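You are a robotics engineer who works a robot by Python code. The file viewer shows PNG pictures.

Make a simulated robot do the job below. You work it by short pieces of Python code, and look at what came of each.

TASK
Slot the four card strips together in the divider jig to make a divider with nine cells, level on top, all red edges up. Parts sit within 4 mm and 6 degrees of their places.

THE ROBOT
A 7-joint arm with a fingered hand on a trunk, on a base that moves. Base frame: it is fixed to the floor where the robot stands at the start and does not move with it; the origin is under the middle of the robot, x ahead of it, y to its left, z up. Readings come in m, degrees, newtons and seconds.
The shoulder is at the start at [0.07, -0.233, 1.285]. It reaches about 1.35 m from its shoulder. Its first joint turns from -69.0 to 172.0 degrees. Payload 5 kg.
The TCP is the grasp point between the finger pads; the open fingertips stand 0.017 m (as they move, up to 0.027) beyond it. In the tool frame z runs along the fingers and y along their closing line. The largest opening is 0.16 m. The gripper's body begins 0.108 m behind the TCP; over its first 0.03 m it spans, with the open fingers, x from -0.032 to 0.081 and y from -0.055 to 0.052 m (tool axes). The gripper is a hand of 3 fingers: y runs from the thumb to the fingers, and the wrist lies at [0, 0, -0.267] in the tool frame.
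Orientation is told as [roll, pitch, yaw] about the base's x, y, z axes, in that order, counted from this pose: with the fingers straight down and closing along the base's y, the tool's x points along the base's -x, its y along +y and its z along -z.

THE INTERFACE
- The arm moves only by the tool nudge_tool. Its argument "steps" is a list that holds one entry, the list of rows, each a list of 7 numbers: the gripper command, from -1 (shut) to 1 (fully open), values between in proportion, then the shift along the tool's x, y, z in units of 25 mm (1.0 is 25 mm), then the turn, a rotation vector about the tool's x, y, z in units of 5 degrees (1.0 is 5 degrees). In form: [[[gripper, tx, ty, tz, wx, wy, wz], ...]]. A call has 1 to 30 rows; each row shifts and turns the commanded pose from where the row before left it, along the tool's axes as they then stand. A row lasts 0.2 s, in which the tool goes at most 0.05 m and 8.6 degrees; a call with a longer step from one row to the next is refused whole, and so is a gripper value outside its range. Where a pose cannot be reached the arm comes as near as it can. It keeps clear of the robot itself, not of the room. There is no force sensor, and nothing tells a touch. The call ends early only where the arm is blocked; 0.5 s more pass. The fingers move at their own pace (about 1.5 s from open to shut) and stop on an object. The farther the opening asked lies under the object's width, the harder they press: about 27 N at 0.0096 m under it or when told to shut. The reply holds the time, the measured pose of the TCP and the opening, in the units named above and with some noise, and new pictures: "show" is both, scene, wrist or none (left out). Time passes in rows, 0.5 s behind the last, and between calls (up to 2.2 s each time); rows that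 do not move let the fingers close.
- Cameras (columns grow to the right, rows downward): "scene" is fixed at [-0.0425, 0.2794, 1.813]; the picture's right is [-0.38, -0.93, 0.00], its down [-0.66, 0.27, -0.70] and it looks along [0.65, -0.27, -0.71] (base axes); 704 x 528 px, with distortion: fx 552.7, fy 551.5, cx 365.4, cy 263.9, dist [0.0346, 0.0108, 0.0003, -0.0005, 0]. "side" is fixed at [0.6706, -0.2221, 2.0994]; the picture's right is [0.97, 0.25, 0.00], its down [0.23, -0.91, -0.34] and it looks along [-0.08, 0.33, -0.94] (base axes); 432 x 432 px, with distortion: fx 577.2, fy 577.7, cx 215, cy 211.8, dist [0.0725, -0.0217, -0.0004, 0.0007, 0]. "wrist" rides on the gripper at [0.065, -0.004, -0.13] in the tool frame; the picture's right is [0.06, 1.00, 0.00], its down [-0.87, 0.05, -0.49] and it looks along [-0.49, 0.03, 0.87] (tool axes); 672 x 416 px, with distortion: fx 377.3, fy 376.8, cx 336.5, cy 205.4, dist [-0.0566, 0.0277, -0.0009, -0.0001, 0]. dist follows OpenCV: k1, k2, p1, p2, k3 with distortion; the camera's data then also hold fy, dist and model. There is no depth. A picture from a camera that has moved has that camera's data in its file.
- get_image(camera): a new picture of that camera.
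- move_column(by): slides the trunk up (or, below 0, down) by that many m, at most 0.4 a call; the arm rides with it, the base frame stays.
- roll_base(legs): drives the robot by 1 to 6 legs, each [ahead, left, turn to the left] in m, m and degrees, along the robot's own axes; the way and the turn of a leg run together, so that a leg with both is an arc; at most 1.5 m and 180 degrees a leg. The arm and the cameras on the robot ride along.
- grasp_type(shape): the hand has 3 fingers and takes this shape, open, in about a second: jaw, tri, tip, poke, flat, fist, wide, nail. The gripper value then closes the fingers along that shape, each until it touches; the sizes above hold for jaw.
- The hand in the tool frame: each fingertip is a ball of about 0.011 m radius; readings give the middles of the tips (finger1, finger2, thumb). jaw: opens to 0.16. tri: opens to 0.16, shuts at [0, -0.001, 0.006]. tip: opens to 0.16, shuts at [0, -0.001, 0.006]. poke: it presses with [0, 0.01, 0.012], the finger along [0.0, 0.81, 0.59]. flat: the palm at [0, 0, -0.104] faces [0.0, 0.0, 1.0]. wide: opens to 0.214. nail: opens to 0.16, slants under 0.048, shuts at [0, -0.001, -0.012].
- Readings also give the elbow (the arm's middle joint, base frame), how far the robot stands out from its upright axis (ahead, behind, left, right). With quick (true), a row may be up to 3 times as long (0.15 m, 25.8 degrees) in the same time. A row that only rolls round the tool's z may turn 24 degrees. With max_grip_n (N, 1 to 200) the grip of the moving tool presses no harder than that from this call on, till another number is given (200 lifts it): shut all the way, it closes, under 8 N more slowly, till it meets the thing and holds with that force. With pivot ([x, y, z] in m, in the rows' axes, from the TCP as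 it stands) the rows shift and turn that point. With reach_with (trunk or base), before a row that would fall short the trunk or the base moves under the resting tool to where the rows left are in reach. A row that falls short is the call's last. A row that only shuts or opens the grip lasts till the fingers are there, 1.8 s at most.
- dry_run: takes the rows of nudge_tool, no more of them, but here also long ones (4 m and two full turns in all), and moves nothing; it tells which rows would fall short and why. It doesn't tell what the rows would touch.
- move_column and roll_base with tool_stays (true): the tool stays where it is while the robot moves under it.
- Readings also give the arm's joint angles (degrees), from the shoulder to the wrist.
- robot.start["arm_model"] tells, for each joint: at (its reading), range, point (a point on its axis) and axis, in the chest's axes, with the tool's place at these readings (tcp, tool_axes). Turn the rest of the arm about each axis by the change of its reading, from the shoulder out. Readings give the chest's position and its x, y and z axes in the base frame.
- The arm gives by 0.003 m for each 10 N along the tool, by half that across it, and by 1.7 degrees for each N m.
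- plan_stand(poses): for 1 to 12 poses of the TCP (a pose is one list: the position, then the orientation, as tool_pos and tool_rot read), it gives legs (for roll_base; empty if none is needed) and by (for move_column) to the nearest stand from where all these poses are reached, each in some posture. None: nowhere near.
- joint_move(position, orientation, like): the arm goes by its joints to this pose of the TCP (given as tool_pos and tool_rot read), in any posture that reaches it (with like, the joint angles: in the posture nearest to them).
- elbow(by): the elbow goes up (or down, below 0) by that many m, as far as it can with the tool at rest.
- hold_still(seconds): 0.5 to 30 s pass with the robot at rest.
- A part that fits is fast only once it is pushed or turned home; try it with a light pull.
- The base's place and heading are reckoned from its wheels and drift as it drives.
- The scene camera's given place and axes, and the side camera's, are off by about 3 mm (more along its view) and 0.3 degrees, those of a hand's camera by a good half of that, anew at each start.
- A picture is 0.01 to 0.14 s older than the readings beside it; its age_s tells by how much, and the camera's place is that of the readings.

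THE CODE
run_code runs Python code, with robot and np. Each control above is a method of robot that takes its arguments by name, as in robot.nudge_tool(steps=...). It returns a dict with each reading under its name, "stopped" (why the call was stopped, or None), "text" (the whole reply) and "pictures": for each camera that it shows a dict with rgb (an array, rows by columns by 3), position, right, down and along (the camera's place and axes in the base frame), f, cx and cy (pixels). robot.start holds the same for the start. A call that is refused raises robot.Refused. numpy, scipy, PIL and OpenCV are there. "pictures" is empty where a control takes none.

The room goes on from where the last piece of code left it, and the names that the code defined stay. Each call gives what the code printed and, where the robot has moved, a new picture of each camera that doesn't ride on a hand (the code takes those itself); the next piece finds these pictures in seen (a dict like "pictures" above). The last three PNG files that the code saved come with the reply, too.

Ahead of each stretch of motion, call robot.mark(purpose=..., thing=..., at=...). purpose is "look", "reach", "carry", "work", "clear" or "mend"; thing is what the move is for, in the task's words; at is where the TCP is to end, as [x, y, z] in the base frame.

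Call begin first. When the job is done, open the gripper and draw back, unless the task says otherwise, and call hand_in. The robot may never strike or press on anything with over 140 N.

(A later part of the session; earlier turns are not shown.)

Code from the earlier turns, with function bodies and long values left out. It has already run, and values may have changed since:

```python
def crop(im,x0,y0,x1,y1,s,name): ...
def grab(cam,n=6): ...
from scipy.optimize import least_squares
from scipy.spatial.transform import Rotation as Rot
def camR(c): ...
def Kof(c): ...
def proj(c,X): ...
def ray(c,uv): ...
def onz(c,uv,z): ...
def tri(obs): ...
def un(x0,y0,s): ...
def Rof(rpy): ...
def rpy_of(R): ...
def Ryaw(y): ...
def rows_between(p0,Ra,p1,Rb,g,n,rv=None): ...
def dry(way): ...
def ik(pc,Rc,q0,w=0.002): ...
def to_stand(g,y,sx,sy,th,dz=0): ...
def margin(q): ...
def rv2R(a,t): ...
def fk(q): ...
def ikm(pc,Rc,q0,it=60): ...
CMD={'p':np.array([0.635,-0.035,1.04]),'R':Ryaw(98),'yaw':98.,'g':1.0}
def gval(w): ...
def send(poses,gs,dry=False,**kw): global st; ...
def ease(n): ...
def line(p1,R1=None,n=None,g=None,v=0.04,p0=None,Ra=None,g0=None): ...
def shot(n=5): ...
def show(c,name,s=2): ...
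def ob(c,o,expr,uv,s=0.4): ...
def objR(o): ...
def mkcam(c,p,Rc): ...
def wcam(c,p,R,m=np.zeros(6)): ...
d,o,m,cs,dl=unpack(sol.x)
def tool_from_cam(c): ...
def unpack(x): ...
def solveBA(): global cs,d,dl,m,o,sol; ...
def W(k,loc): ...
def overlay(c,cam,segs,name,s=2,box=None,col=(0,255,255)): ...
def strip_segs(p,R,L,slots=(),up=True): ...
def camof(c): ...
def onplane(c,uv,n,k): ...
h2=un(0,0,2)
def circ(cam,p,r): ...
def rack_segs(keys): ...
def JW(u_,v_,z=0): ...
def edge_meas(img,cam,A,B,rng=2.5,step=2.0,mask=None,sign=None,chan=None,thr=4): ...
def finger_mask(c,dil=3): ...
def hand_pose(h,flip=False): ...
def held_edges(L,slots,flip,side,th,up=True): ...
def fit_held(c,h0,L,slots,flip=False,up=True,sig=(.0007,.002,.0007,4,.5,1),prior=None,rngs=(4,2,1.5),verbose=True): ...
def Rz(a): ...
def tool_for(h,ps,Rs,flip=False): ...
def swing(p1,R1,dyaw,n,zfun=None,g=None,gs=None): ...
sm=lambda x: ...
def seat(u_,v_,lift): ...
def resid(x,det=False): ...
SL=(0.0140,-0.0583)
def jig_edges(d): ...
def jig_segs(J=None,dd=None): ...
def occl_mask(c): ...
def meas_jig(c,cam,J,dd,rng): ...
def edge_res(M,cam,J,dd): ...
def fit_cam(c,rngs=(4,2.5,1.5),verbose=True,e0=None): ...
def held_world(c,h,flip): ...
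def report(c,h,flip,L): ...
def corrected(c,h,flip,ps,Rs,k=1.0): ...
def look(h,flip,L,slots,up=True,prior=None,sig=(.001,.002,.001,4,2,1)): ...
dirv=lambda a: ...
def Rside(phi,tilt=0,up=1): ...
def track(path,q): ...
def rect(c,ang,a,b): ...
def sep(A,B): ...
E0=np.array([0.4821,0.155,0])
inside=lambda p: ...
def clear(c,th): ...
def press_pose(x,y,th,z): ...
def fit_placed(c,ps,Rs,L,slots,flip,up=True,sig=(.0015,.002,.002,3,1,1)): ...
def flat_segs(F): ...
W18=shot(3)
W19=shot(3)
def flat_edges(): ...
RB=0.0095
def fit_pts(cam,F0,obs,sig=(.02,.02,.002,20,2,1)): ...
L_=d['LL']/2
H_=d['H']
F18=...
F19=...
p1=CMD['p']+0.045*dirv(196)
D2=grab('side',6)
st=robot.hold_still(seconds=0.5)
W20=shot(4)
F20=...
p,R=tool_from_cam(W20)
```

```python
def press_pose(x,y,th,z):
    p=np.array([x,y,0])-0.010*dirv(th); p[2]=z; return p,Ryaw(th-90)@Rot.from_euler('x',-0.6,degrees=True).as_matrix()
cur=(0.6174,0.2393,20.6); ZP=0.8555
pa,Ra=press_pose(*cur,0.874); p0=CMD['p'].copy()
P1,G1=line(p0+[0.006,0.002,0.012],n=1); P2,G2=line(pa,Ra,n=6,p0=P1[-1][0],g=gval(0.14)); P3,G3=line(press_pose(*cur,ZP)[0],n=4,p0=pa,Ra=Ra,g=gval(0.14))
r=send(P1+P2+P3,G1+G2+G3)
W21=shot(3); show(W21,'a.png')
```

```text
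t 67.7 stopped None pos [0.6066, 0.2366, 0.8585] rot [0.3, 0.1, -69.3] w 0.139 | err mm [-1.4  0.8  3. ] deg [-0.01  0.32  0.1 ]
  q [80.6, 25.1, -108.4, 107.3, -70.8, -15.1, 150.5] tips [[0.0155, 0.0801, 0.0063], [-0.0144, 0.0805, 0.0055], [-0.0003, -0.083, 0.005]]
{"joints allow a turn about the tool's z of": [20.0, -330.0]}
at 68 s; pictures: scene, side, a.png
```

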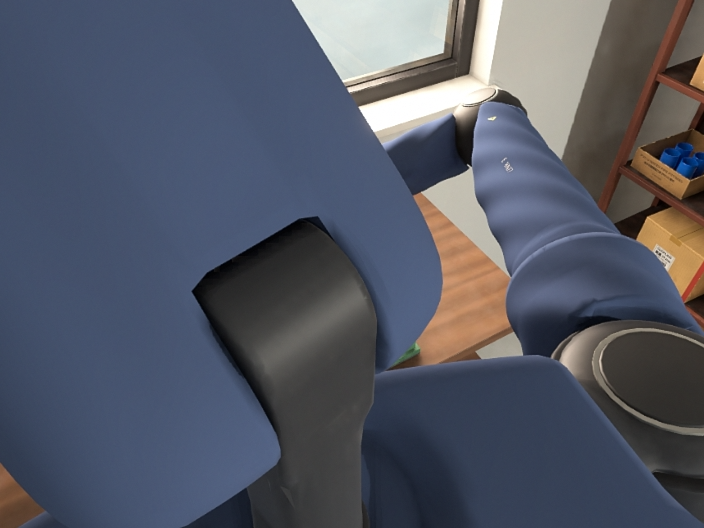

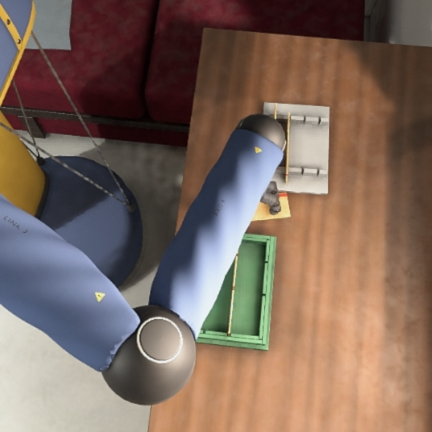

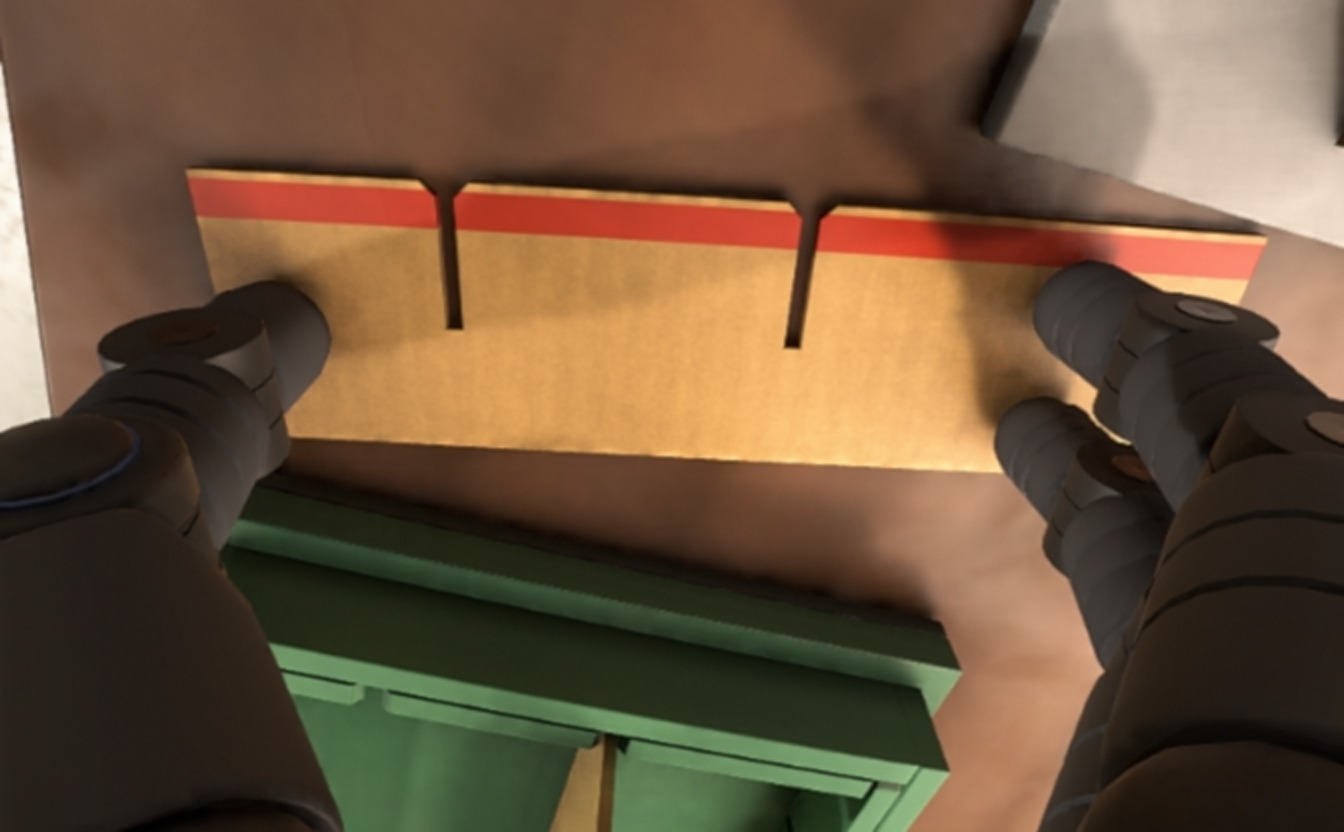

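```python
def flat_edges():
    L=d['LL']/2; H=d['H']; E=[]
    cuts=[-L+.002,SL[1]-.007,SL[1]+.007,SL[0]-.007,SL[0]+.007,L-.002]
    for a,b in zip(cuts[::2],cuts[1::2]): E+=[('red',(RB,a,0),(RB,b,0))]
    E+=[('bot',(H,-L+.002,0),(H,L-.002,0)),('e0',(.002,-L,0),(H-.002,-L,0)),('e1',(.002,L,0),(H-.002,L,0))]
    for s in SL: E+=[('s',(.011,s+e,0),(H/2-.002,s+e,0)) for e in(-.0018,.0018)]
    return E
def fit_flat(c,F0,rngs=(14,6,3,2),cam=None,sig=(.02,.02,.003,20,.3,.3)):
    cam=cam or camof(c); F=np.array(F0,float); F0=F.copy(); mk=finger_mask(c,3); E=flat_edges()
    for rng in rngs:
        M=[]
        for i,(nm,a,b) in enumerate(E):
            if nm=='s' and rng>3: continue
            A,B=[F[:3]+objR(F)@np.array(x) for x in(a,b)]
            for t,q,nn,g in edge_meas(c['f32'],cam,A,B,min(rng,7) if nm=='red' else rng,step=4,mask=mk,chan=(0,1,0) if nm=='red' else (1,.7,-.7),thr=10): M.append((np.array(a)*(1-t)+np.array(b)*t,q,nn,nm))
        X=np.array([a[0] for a in M]); Q=np.array([a[1] for a in M]); N=np.array([a[2] for a in M])
        e=lambda F:((proj(cam,F[:3]+X@objR(F).T)-Q)*N).sum(1)
        F=least_squares(lambda F:np.r_[e(F)/.6,(F-F0)/np.array(sig)],F,loss='cauchy' if rng<7 else 'soft_l1',x_scale=[.001]*3+[1]*3).x
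    nm=np.array([a[3] for a in M]); C=F[:3]+objR(F)@[d['H']/2,0,0]
    print('flat: centre',C.round(4),'heading',round(F[3]+90,1),'tilt',F[4:].round(2),'inside',round(inside(C)*1e3,1),{str(k):(int((nm==k).sum()),float(np.median(e(F)[nm==k]).round(2))) for k in np.unique(nm)})
    p,R=tool_from_cam(c); print('  in tool frame',(R.T@(C-p)*1e3).round(1),'rel yaw',round((F[3]-rpy_of(R)[2]+180)%360-180,1))
    return F
def Fof(x,y,th,z=0.8425): return np.r_[np.array([x,y,z])+d['H']/2*dirv(th+90),th-90,0,0]
def carry_F(F,c0,c1):
    p0,R0_=tool_from_cam(c0); p1,R1=tool_from_cam(c1); dy=rpy_of(R1)[2]-rpy_of(R0_)[2]; G=F.copy(); G[:3]=p1+Rz(dy)@(F[:3]-p0); G[2]=F[2]; G[3]+=dy; G[4:]=0; return G
F21=fit_flat(W21,Fof(*cur))
def drag(way,z,v=0.008,w=3.0):
    way=np.array(way,float); seg=np.maximum(np.linalg.norm(np.diff(way[:,:2],axis=0),axis=1)/v,np.abs(np.diff(way[:,2]))/w); s=np.r_[0,np.cumsum(seg)]
    n=int(np.ceil(s[-1]*1.15)); k=np.minimum(np.minimum(np.arange(1,n+1),np.arange(n,0,-1))/2,1); t=np.cumsum(k)/k.sum()*s[-1]
    P=[press_pose(*[np.interp(a,s,way[:,j]) for j in range(3)],z) for a in t]
    return send(P,[CMD['g']]*len(P))
r=drag([cur,(0.585,0.230,20),(0.548,0.223,22)],ZP-0.0005)
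W22=shot(3); F22=fit_flat(W22,carry_F(F21,W21,W22)); overlay(W22,camof(W22),flat_segs(F22),'a.png',2)
```

```text
flat: centre [0.6163 0.2404 0.8422] heading 20.8 tilt [-4.08  0.05] inside 144.8 {'bot': (92, -0.02), 'e0': (15, -0.49), 'e1': (9, 0.18), 'red': (101, 0.01), 's': (36, 0.03)}
  in tool frame [ 0.4 10.1 15.4] rel yaw 0.1
t 70.3 stopped None pos [0.5398, 0.2199, 0.8581] rot [0.9, 0.2, -68.1] w 0.1398 | err mm [1.1 0.6 3.1] deg [ 0.3 -0.2 -0.1]
  q [80.0, 27.4, -110.6, 116.4, -70.5, -19.9, 155.4] tips [[0.0155, 0.0801, 0.0063], [-0.0144, 0.0805, 0.0055], [0.0, -0.0849, 0.0037]]
{"joints allow a turn about the tool's z of": [20.0, -330.0]}
flat: centre [0.5502 0.2255 0.8483] heading 22.4 tilt [-0.03  0.09] inside 77.3 {'bot': (90, -0.01), 'e0': (2, -0.0), 'red': (99, -0.01)}
  in tool frame [ 1.2 12.4  9.8] rel yaw 0.4
at 70 s; pictures: scene, side, a.png
```

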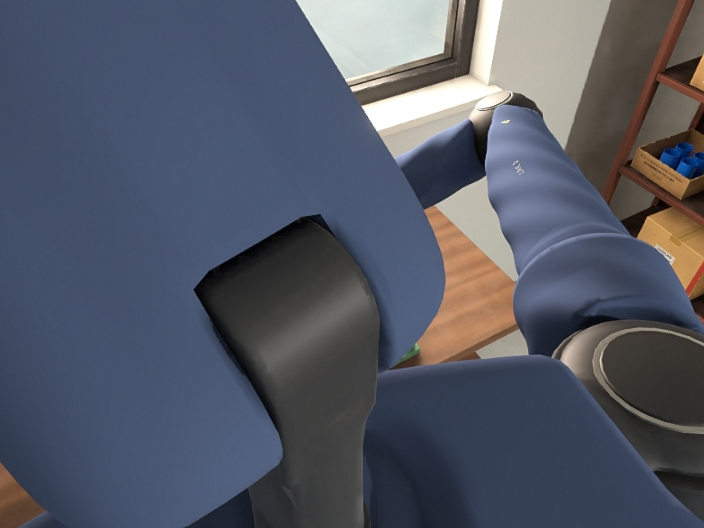

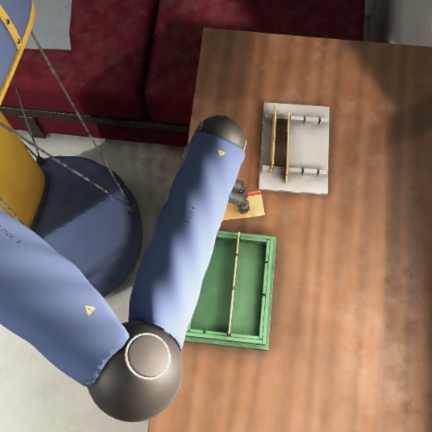

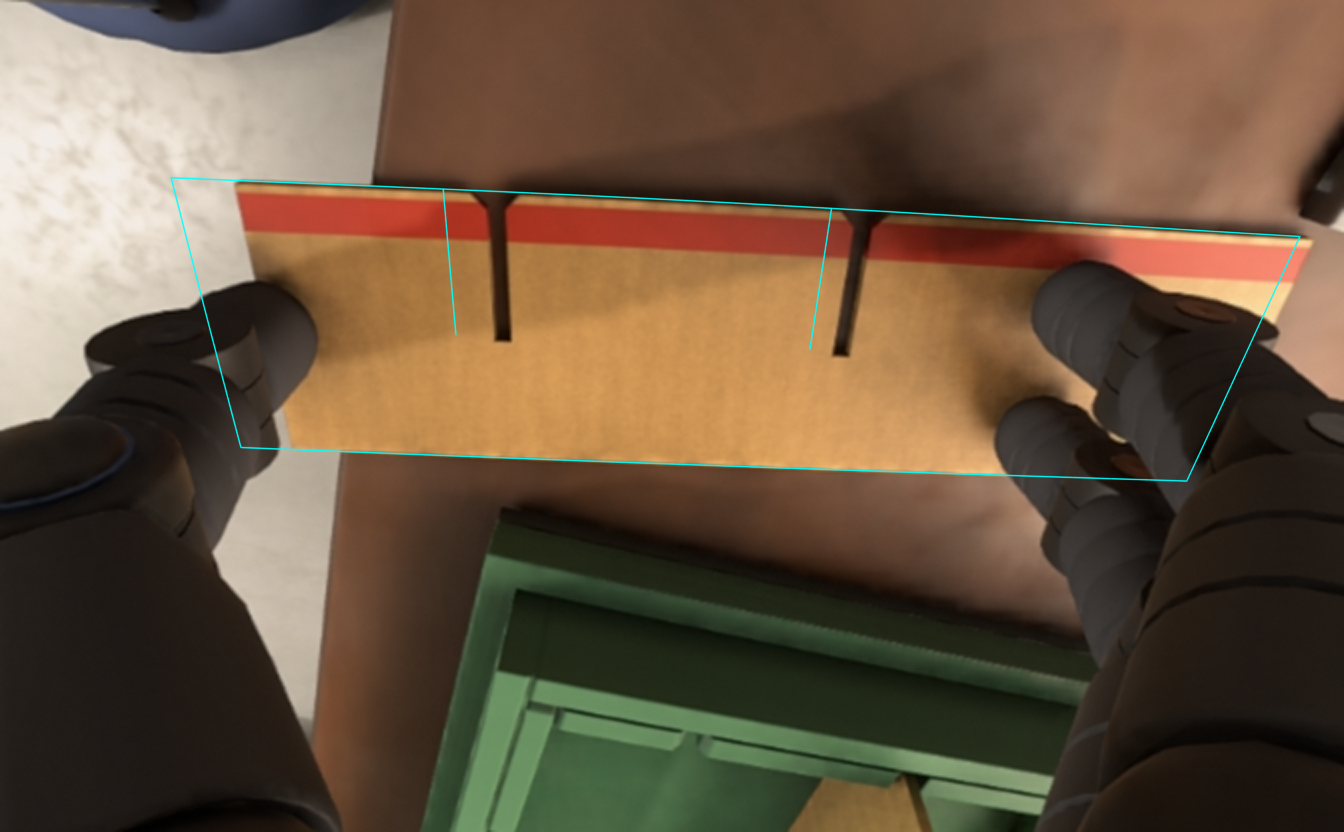

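```python
ob22=[((0,-L_,0),h2(236,184)),((H_/2,SL[1],0),h2(503,342)),((0,SL[1],0),h2(495,193)),((0,SL[0],0),h2(864,212)),((H_/2,SL[0],0),h2(841,357)),((0,L_,0),h2(1312,241)),((H_,-L_,0),h2(289,448))]
F22=fit_pts(camof(W22),Fof(.555,.226,22),ob22,sig=(.02,.02,.003,20,.2,.2))
n_=objR(F22)[:,2]; print('red band edge',(onplane(camof(W22),[h2(400,237),h2(700,250),h2(950,264)],n_,n_@F22[:3])-F22[:3])@objR(F22)*1e3)
RB=float(((onplane(camof(W22),[h2(400,237),h2(700,250),h2(950,264)],n_,n_@F22[:3])-F22[:3])@objR(F22))[:,0].mean())
F22=fit_flat(W22,F22,rngs=(3,2),sig=(.02,.02,.003,20,.05,.05))
C=F22[:3]+objR(F22)@[H_/2,0,0]; cur=(C[0],C[1],F22[3]+90); print(np.round(clear(C,cur[2]),3))
OFF=0.004
def press_pose(x,y,th,z):
    p=np.array([x,y,0])-OFF*dirv(th); p[2]=z; return p,Ryaw(th-90)@Rot.from_euler('x',-0.5,degrees=True).as_matrix()
ZP=0.8535
pa,Ra=press_pose(*cur,0.867); p0=CMD['p'].copy(); pu=p0.copy(); pu[2]=0.866
P=[(pu,CMD['R']),((pu+pa)/2+[0,0,.002],Ra),(pa,Ra),(pa,Ra)]+line(press_pose(*cur,ZP)[0],n=3,p0=pa,Ra=Ra)[0]
r=send(P,[CMD['g']]+[gval(0.158)]*6)
W23=shot(3); F23=fit_flat(W23,F22,rngs=(6,3,2),sig=(.02,.02,.002,20,.05,.05)); overlay(W23,camof(W23),flat_segs(F23),'a.png',2)
```

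```text
centre [0.559  0.2265 0.8431] heading 22.4 tilt [-0.41 -0.  ] res [-1.3  1.1 -0.3 -2.5 -0.2  2.   0.9  1.9  0.6 -2.8  0.1  0.6  0.4 -0.8]
red band edge [[  8.6536 -77.3973  -0.    ]
 [  8.5853 -18.096   -0.    ]
 [  8.8008  33.0885  -0.    ]]
flat: centre [0.5589 0.2263 0.8433] heading 22.4 tilt [-2.17  0.15] inside 86.0 {'bot': (90, -0.03), 'e0': (11, -0.08), 'e1': (10, 0.24), 'red': (100, 0.0), 's': (36, 0.02)}
  in tool frame [-1.3 20.7 15. ] rel yaw 0.4
[0.015 0.004 0.02 ]
t 72.4 stopped None pos [0.5548, 0.2265, 0.8583] rot [0.5, 0.1, -67.6] w 0.158 | err mm [-0.4  1.7  4.8] deg [0.09 0.04 0.03]
  q [80.0, 26.7, -109.8, 113.9, -70.9, -18.5, 153.5] tips [[0.0148, 0.0891, 0.0067], [-0.0148, 0.0888, 0.0066], [0.0006, -0.091, 0.0039]]
{"joints allow a turn about the tool's z of": [20.0, -330.0]}
flat: centre [0.5587 0.2264 0.8432] heading 22.5 tilt [-2.17  0.07] inside 85.8 {'bot': (98, -0.04), 'e0': (13, -0.21), 'e1': (6, -0.03), 'red': (101, 0.02), 's': (33, 0.08)}
  in tool frame [-1.3  4.1 14.5] rel yaw 0.1
at 72 s; pictures: scene, side, a.png
```

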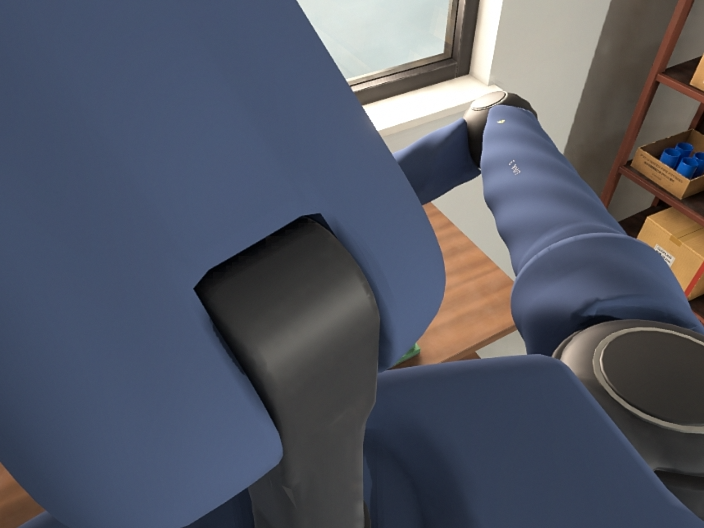

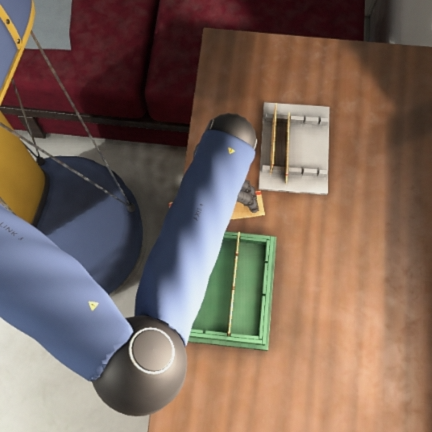

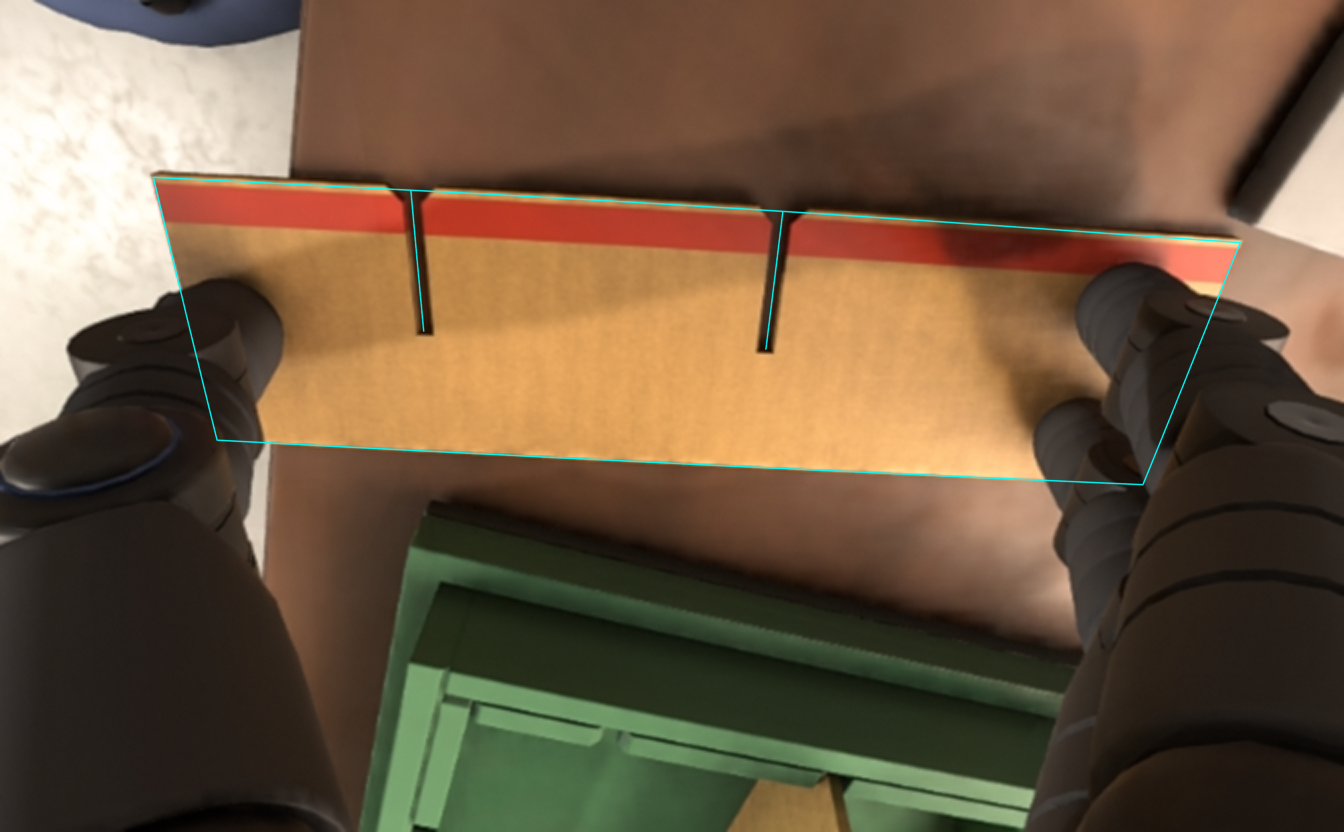

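```python
cur=(0.5587,0.2264,22.5)
way=[cur,(0.536,0.224,23.5),(0.526,0.236,34),(0.520,0.255,46),(0.516,0.275,57)]
for a in way: print(a,np.round(clear(a[:2],a[2])[:2],3),round(inside(a),3))
r=drag(way,ZP)
W24=shot(3); F24=fit_flat(W24,carry_F(F23,W23,W24),sig=(.02,.02,.001,20,.05,.05)); overlay(W24,camof(W24),flat_segs(F24),'a.png',2)
```

```text
(0.5587, 0.2264, 22.5) [0.015 0.003] 0.086
(0.536, 0.224, 23.5) [0.021 0.018] 0.063
(0.526, 0.236, 34) [0.028 0.022] 0.055
(0.52, 0.255, 46) [0.035 0.023] 0.051
(0.516, 0.275, 57) [0.035 0.033] 0.05
t 76.3 stopped None pos [0.5134, 0.271, 0.8573] rot [0.2, -0.1, -33.1] w 0.1588 | err mm [-0.4 -0.6  3.8] deg [-0.31  0.08 -0.1 ]
  q [80.8, 20.8, -112.4, 116.2, -70.5, -19.3, 127.0] tips [[0.0151, 0.0908, 0.006], [-0.0151, 0.0912, 0.0063], [-0.0001, -0.0911, 0.0056]]
{"joints allow a turn about the tool's z of": [50.0, -310.0]}
flat: centre [0.5163 0.274  0.843 ] heading 56.9 tilt [-2.01  0.  ] inside 50.4 {'bot': (97, -0.01), 'e0': (10, -0.12), 'e1': (5, 0.19), 'red': (97, 0.01), 's': (36, 0.05)}
  in tool frame [-2.2  4.8 14.5] rel yaw -0.1
at 76 s; pictures: scene, side, a.png
```

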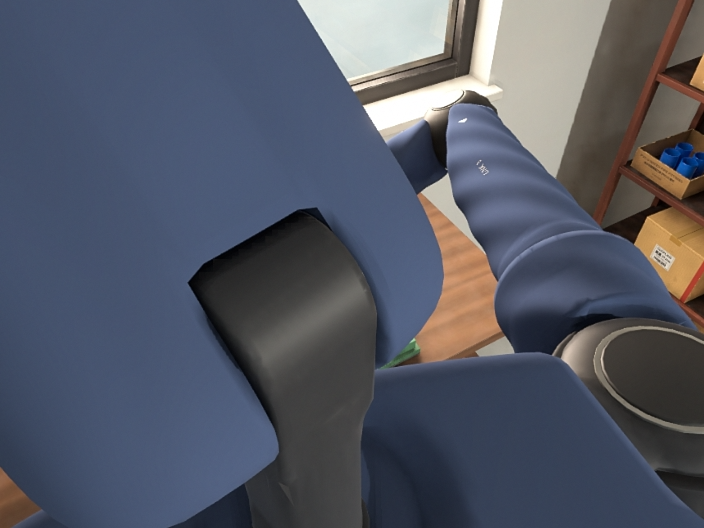

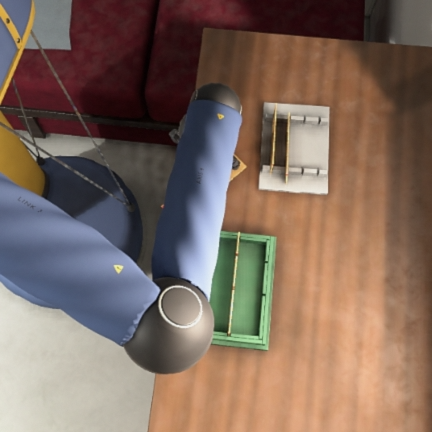

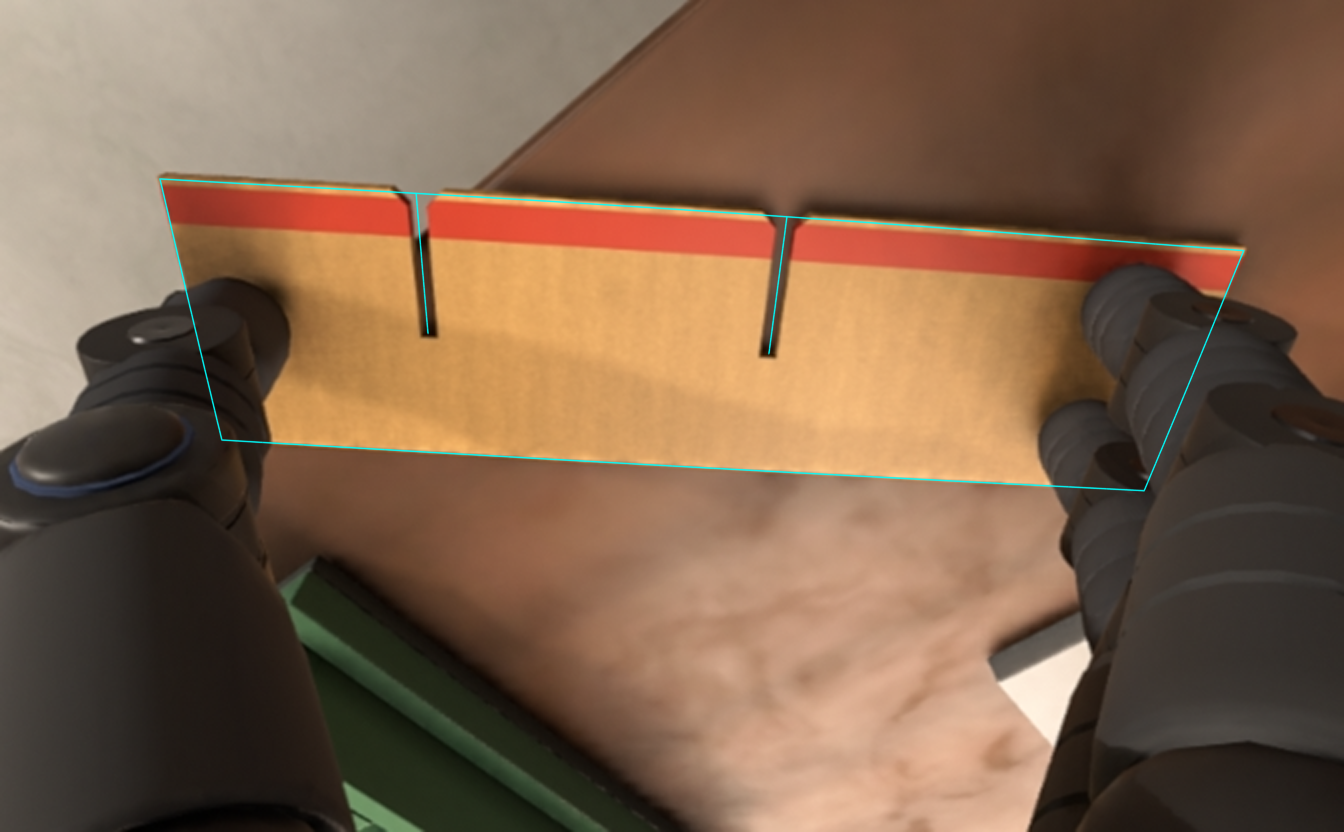

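```python
way=[(0.516,0.275,57),(0.512,0.296,72),(0.508,0.303,95),(0.500,0.304,128),(0.489,0.302,150),(0.4805,0.300,160)]
for a in way: print(a,np.round(clear(a[:2],a[2])[:2],3),round(inside(a),3))
def press_pose(x,y,th,z):
    p=np.array([x,y,0])-OFF*dirv(th); p[2]=z; return p,Ryaw(th-90)@Rot.from_euler('x',-0.5-0.7*sm((th-110)/40),degrees=True).as_matrix()
r=drag(way,ZP,w=4.6)
W25=shot(3); F25=fit_flat(W25,carry_F(F24,W24,W25),sig=(.02,.02,.001,20,.05,.5)); overlay(W25,camof(W25),flat_segs(F25)+[(E0+[0,0,.84]+dirv(98)*a,E0+[0,0,.84]+dirv(98)*b) for a,b in((0,.15),(.15,.35))],'a.png',2)
```

```text
(0.516, 0.275, 57) [0.035 0.033] 0.05
(0.512, 0.296, 72) [0.023 0.052] 0.049
(0.508, 0.303, 95) [0.031 0.093] 0.046
(0.5, 0.304, 128) [0.034 0.079] 0.038
(0.489, 0.302, 150) [0.053 0.048] 0.027
(0.4805, 0.3, 160) [0.065 0.05 ] 0.019
t 82.0 stopped None pos [0.4857, 0.3001, 0.8574] rot [0.4, 0.0, 69.5] w 0.1588 | err mm [1.4 1.5 3.9] deg [-0.28 -0.75 -0.5 ]
  q [87.2, 14.1, -120.8, 118.0, -62.8, -16.5, 31.2] tips [[0.0148, 0.0888, 0.0058], [-0.0147, 0.0895, 0.007], [0.0, -0.0916, 0.0045]]
{"joints allow a turn about the tool's z of": [140.0, -210.0]}
flat: centre [0.4818 0.302  0.8428] heading 158.4 tilt [-1.98  0.31] inside 20.2 {'bot': (97, -0.01), 'e0': (14, -0.21), 'e1': (4, 0.08), 'red': (95, 0.01), 's': (36, 0.0)}
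  in tool frame [-2.3  3.1 14.8] rel yaw -1.1
at 82 s; pictures: scene, side, a.png
```

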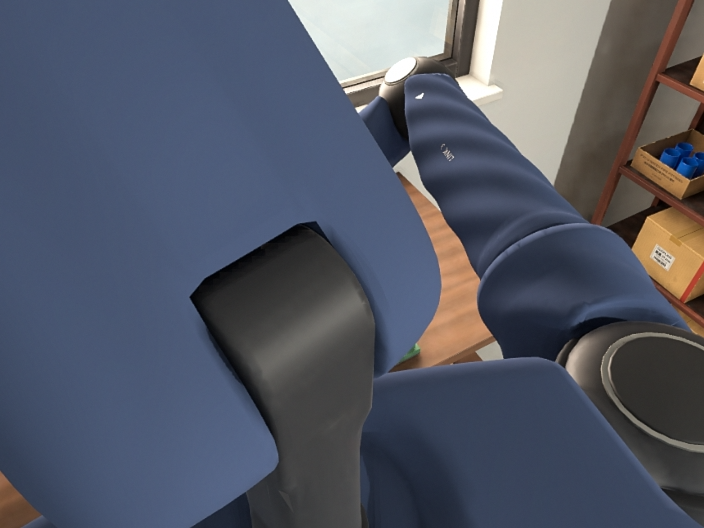

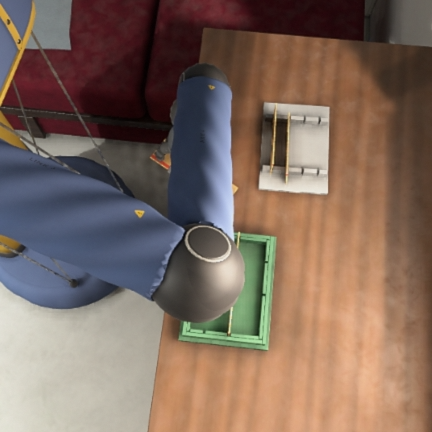

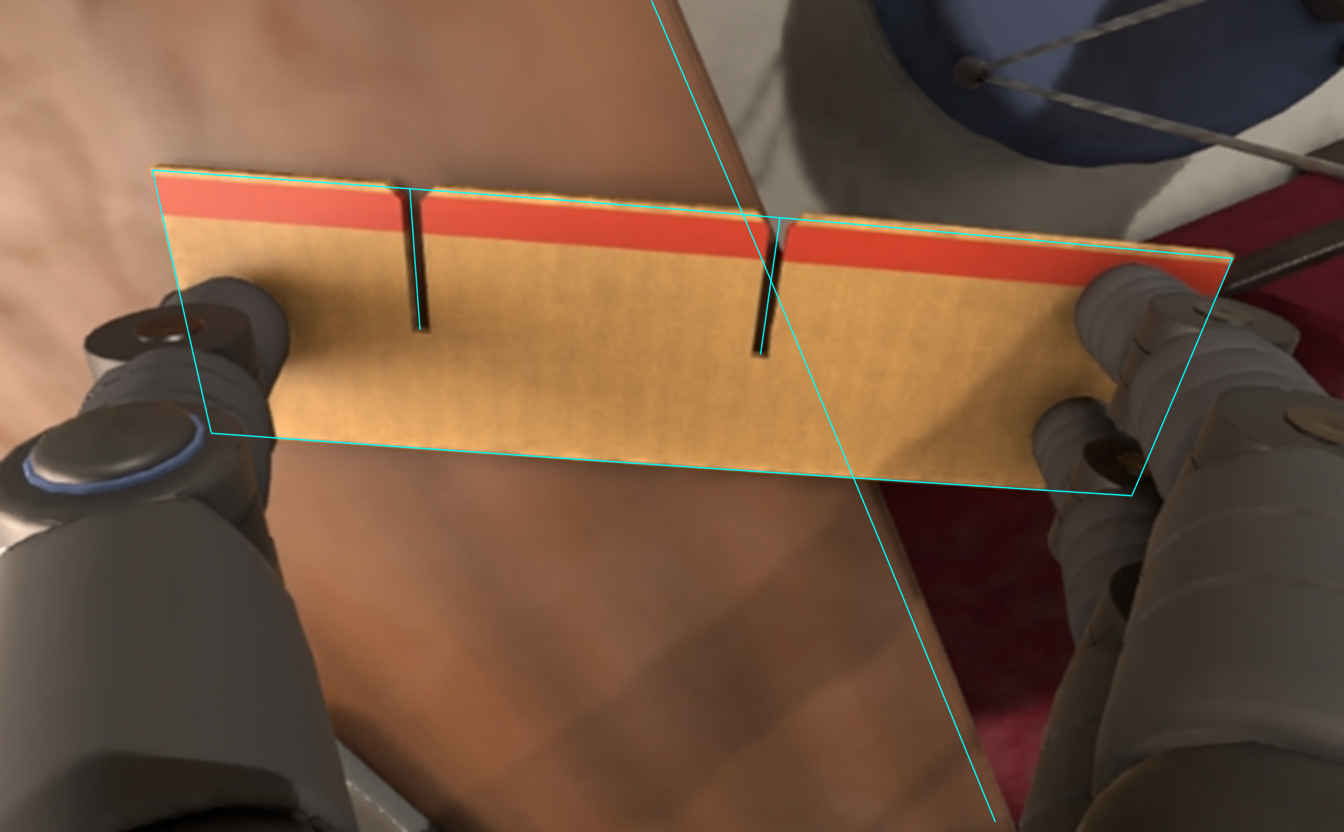

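```python
C=F25[:3]+objR(F25)@[H_/2,0,0]; th=F25[3]+90; phi=th+90
Gp=C+0.042*dirv(th)+(H_/2-0.0085)*dirv(phi); Gp[2]=0.8413; Rg=Rside(phi,-2); print(Gp,inside(Gp))
pre=Gp+0.05*dirv(phi)
p0=CMD['p'].copy(); R_=CMD['R']
P=[(p0+[0,0,z],R_@Rot.from_euler('x',-0.8,degrees=True).as_matrix()) for z in(0.005,0.014,0.03)]; G=[CMD['g']]*3
pa,Ra=P[-1]; rv=Rot.from_matrix(Ra.T@Rg).as_rotvec(); n=24; print(np.degrees(np.linalg.norm(rv)))
k=np.minimum(np.minimum(np.arange(1,n+1),np.arange(n,0,-1))/3,1); s=np.cumsum(k)/k.sum()
for a in s:
    p=pa+(pre-pa)*sm(a/.7); p[2]=pa[2]+0.055*sm(a/.2)+(pre[2]-pa[2]-0.055)*sm((a-.62)/.38)
    P.append((p,Ra@Rot.from_rotvec(rv*a).as_matrix())); G.append(gval(0.036))
print(send(P,G,dry=True)['text'])
hand=np.array([[x,y,z] for x in(-.035,.035) for y,z in((-.06,-.05),(.06,-.05),(-.04,.017),(.04,.017),(-.07,-.11),(.07,-.11))]+[[.09,0,-.13]])
for p,R in P[::3]:
    X=p+hand@R.T; print(p.round(3),'lowest over table',min([x[2] for x in X if inside(x)>-.005]+[9]).__round__(3),'wrist',(p-0.267*R[:,2]).round(2))
```

```text
[0.4351 0.2981 0.8413] -0.026587515017053382
120.9143027656536
every row is in reach
fingertips at the last pose, as now bent (base frame): [[0.404, 0.261, 0.93], [0.432, 0.251, 0.931], [0.42, 0.26, 0.75]]
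[0.484 0.299 0.858] lowest over table 0.84 wrist [0.49 0.3  1.13]
[0.484 0.299 0.884] lowest over table 0.865 wrist [0.5  0.29 1.15]
[0.478 0.294 0.925] lowest over table 0.895 wrist [0.51 0.23 1.18]
[0.462 0.283 0.939] lowest over table 0.899 wrist [0.5  0.16 1.17]
[0.442 0.269 0.939] lowest over table 0.914 wrist [0.47 0.1  1.14]
[0.425 0.258 0.939] lowest over table 0.911 wrist [0.44 0.04 1.09]
[0.417 0.252 0.932] lowest over table 9 wrist [0.41 0.01 1.04]
[0.417 0.252 0.887] lowest over table 9 wrist [ 0.37 -0.01  0.94]
[0.417 0.252 0.845] lowest over table 9 wrist [ 0.33 -0.    0.85]
at 82 s; pictures: scene, side
```

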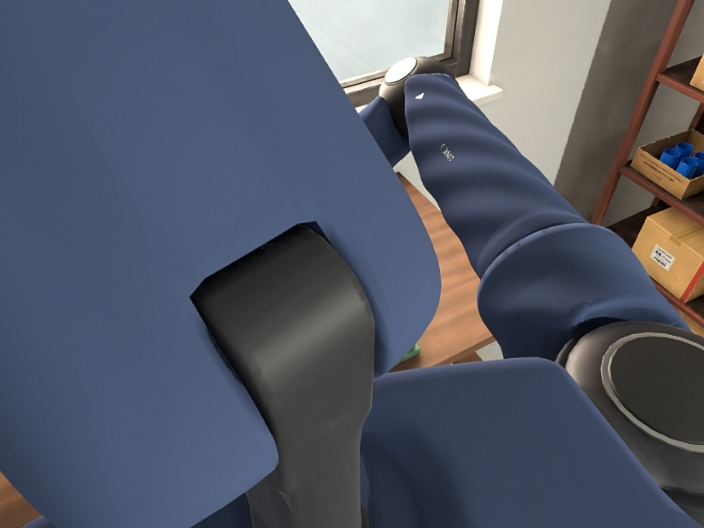

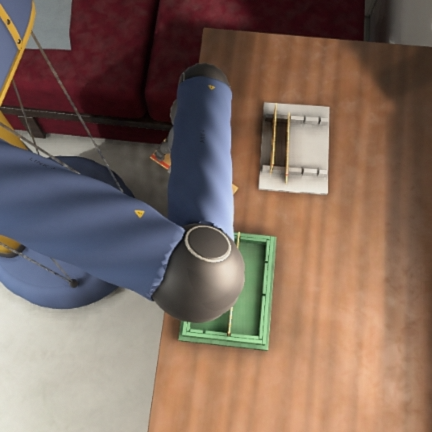

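```python
robot.mark(purpose="mend",thing="fallen long card strip",at=Gp.tolist())
r=send(P,G)
W26=shot(4); overlay(W26,camof(W26),flat_segs(np.r_[F25[:4],0,0]),'a.png',2); show(W26,'b.png')
```

```text
t 87.8 stopped None pos [0.4163, 0.2533, 0.8423] rot [92.1, 0.2, -21.3] w 0.0359 | err mm [-0.4  1.7  1. ] deg [0.17 0.15 0.28]
  q [31.2, 53.1, -106.1, 108.9, 34.1, 25.4, 35.9] tips [[0.0155, 0.0284, 0.0056], [-0.0152, 0.029, 0.0066], [-0.0002, -0.0302, 0.0051]]
{"joints allow a turn about the tool's z of": [140.0, -210.0]}
at 88 s; pictures: scene, side, a.png, b.png
```

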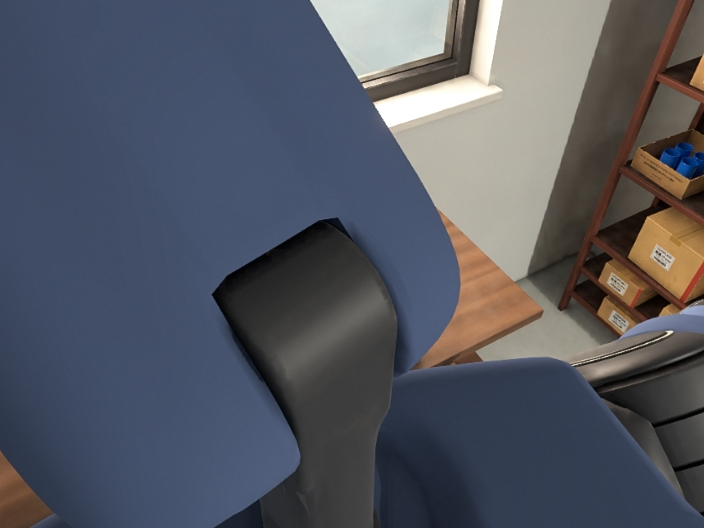

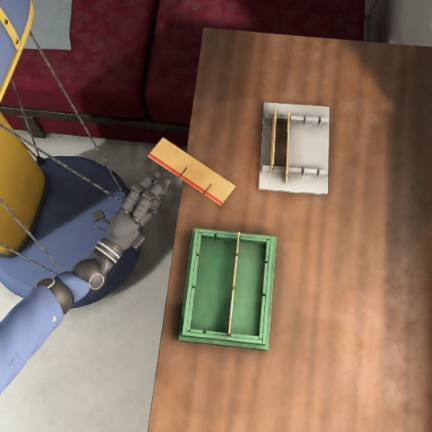

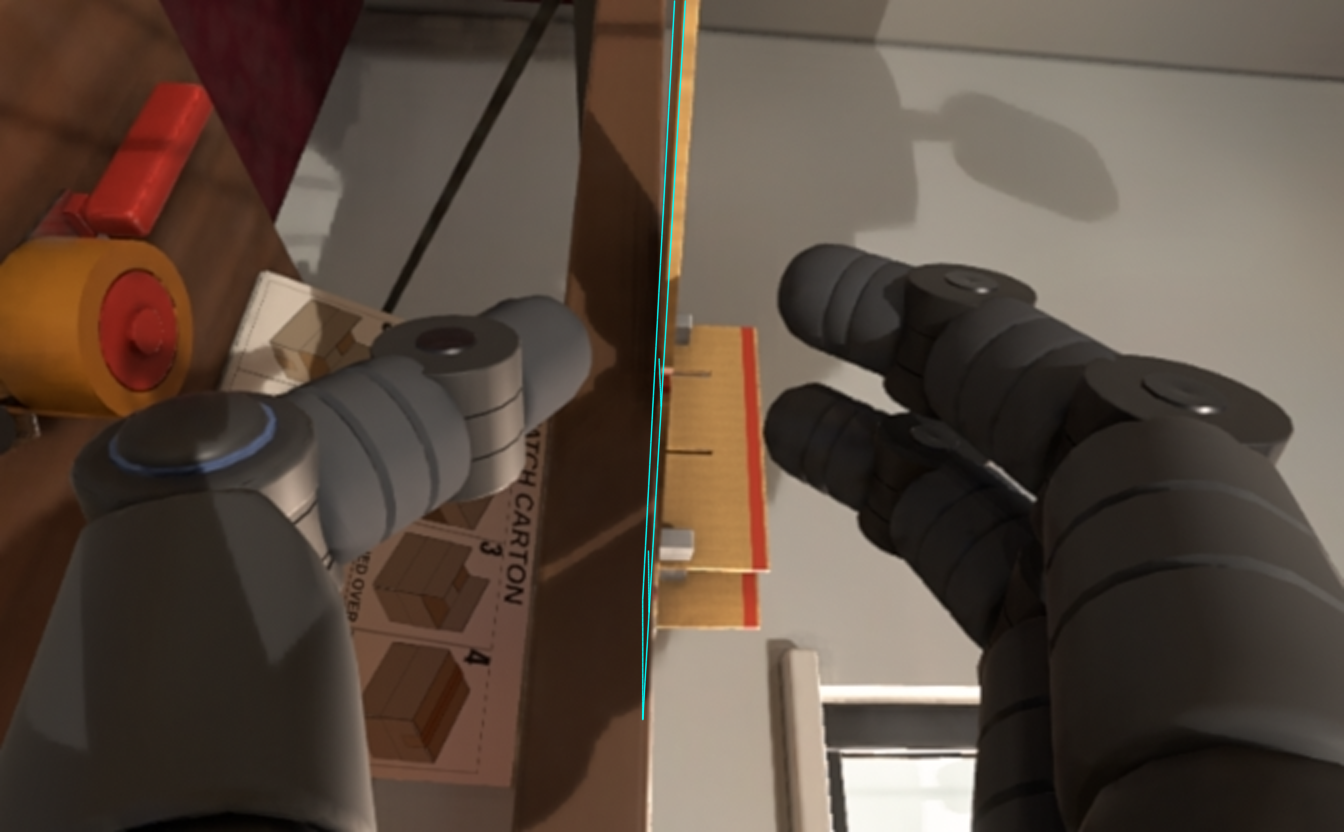

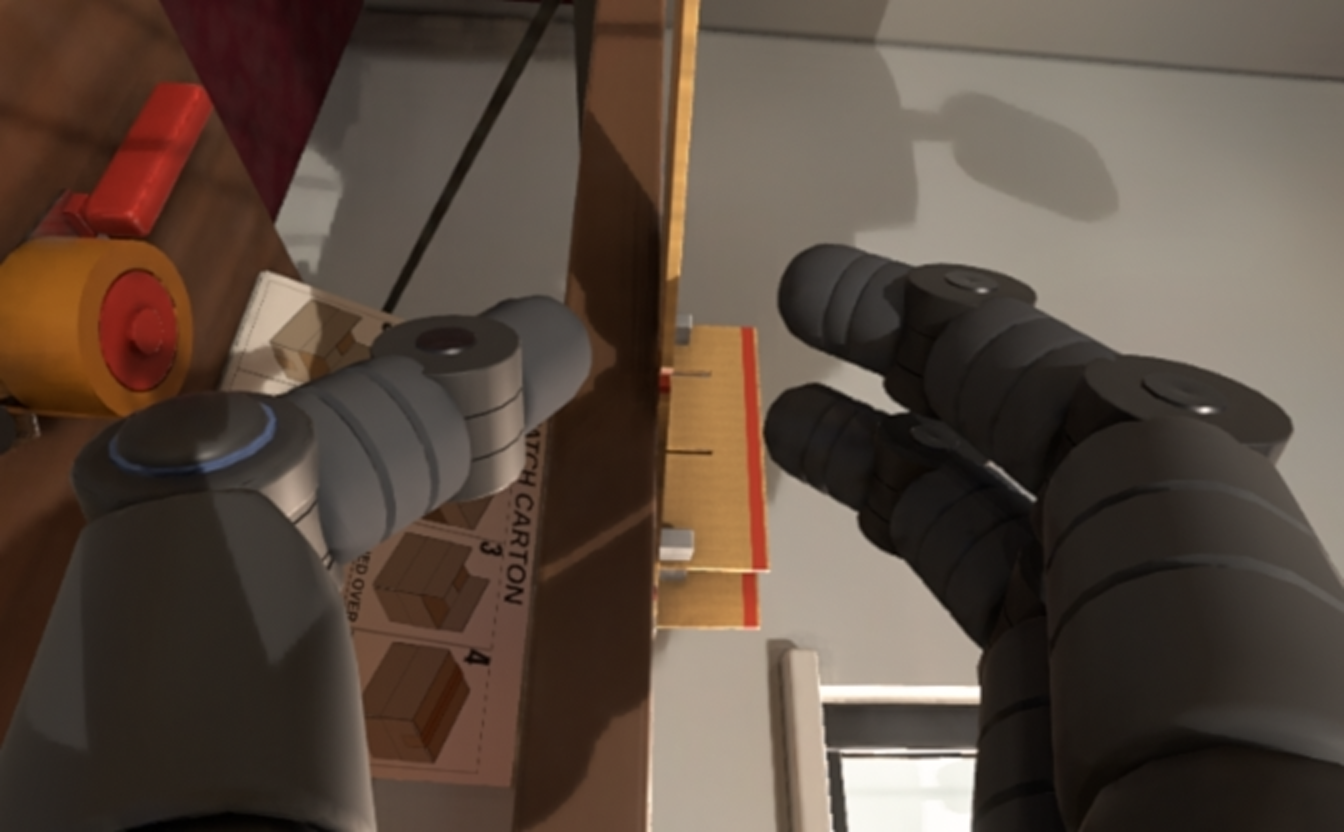

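```python
cam=camof(W26); n_=dirv(phi); Rm=C+H_/2*n_
top=onplane(cam,[h2(699,10),h2(690,150),h2(683,250)],n_,n_@Rm); bot=onplane(cam,[h2(685,10),h2(677,150),h2(670,250)],n_,n_@Rm); print(top[:,2],bot[:,2])
sl=onplane(cam,[h2(665,380)],n_,n_@Rm)[0]; print('slot A along',(sl-C)@dirv(th))
zc=(top[:,2].mean()+bot[:,2].mean())/2; pc,_=tool_from_cam(W26); err=pc-W26['cmd_p']; print(zc,err)
Gp[2]=zc; tgt=Gp-0.6*err
P1,G1=line(np.r_[CMD['p'][:2]-0.008*n_[:2],tgt[2]],n=1); P2,G2=line(tgt,n=5,p0=P1[-1][0])
r=send(P1+P2,G1+G2)
W27=shot(4); show(W27,'a.png'); D3=grab('side',4); crop(D3['rgb'],110,110,260,240,7,'b.png')
cam=camof(W27); print((tool_from_cam(W27)[0]-Gp)*1e3)
```

```text
[0.8447 0.8448 0.8448] [0.8419 0.842  0.8418]
slot A along 0.02166351171608914
0.8433379938078023 [-0.0014  0.0025  0.0021]
t 89.3 stopped None pos [0.4358, 0.2983, 0.8419] rot [92.1, 0.1, -21.4] w 0.0359 | err mm [-0.2  1.7 -0.2] deg [0.13 0.06 0.18]
  q [31.7, 49.5, -104.3, 108.8, 32.5, 21.5, 35.6] tips [[0.0155, 0.0284, 0.0056], [-0.0152, 0.029, 0.0066], [-0.0002, -0.0302, 0.0051]]
{"joints allow a turn about the tool's z of": [140.0, -220.0]}
[0.5188 0.8389 0.4792]
at 89 s; pictures: scene, side, a.png, b.png
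```

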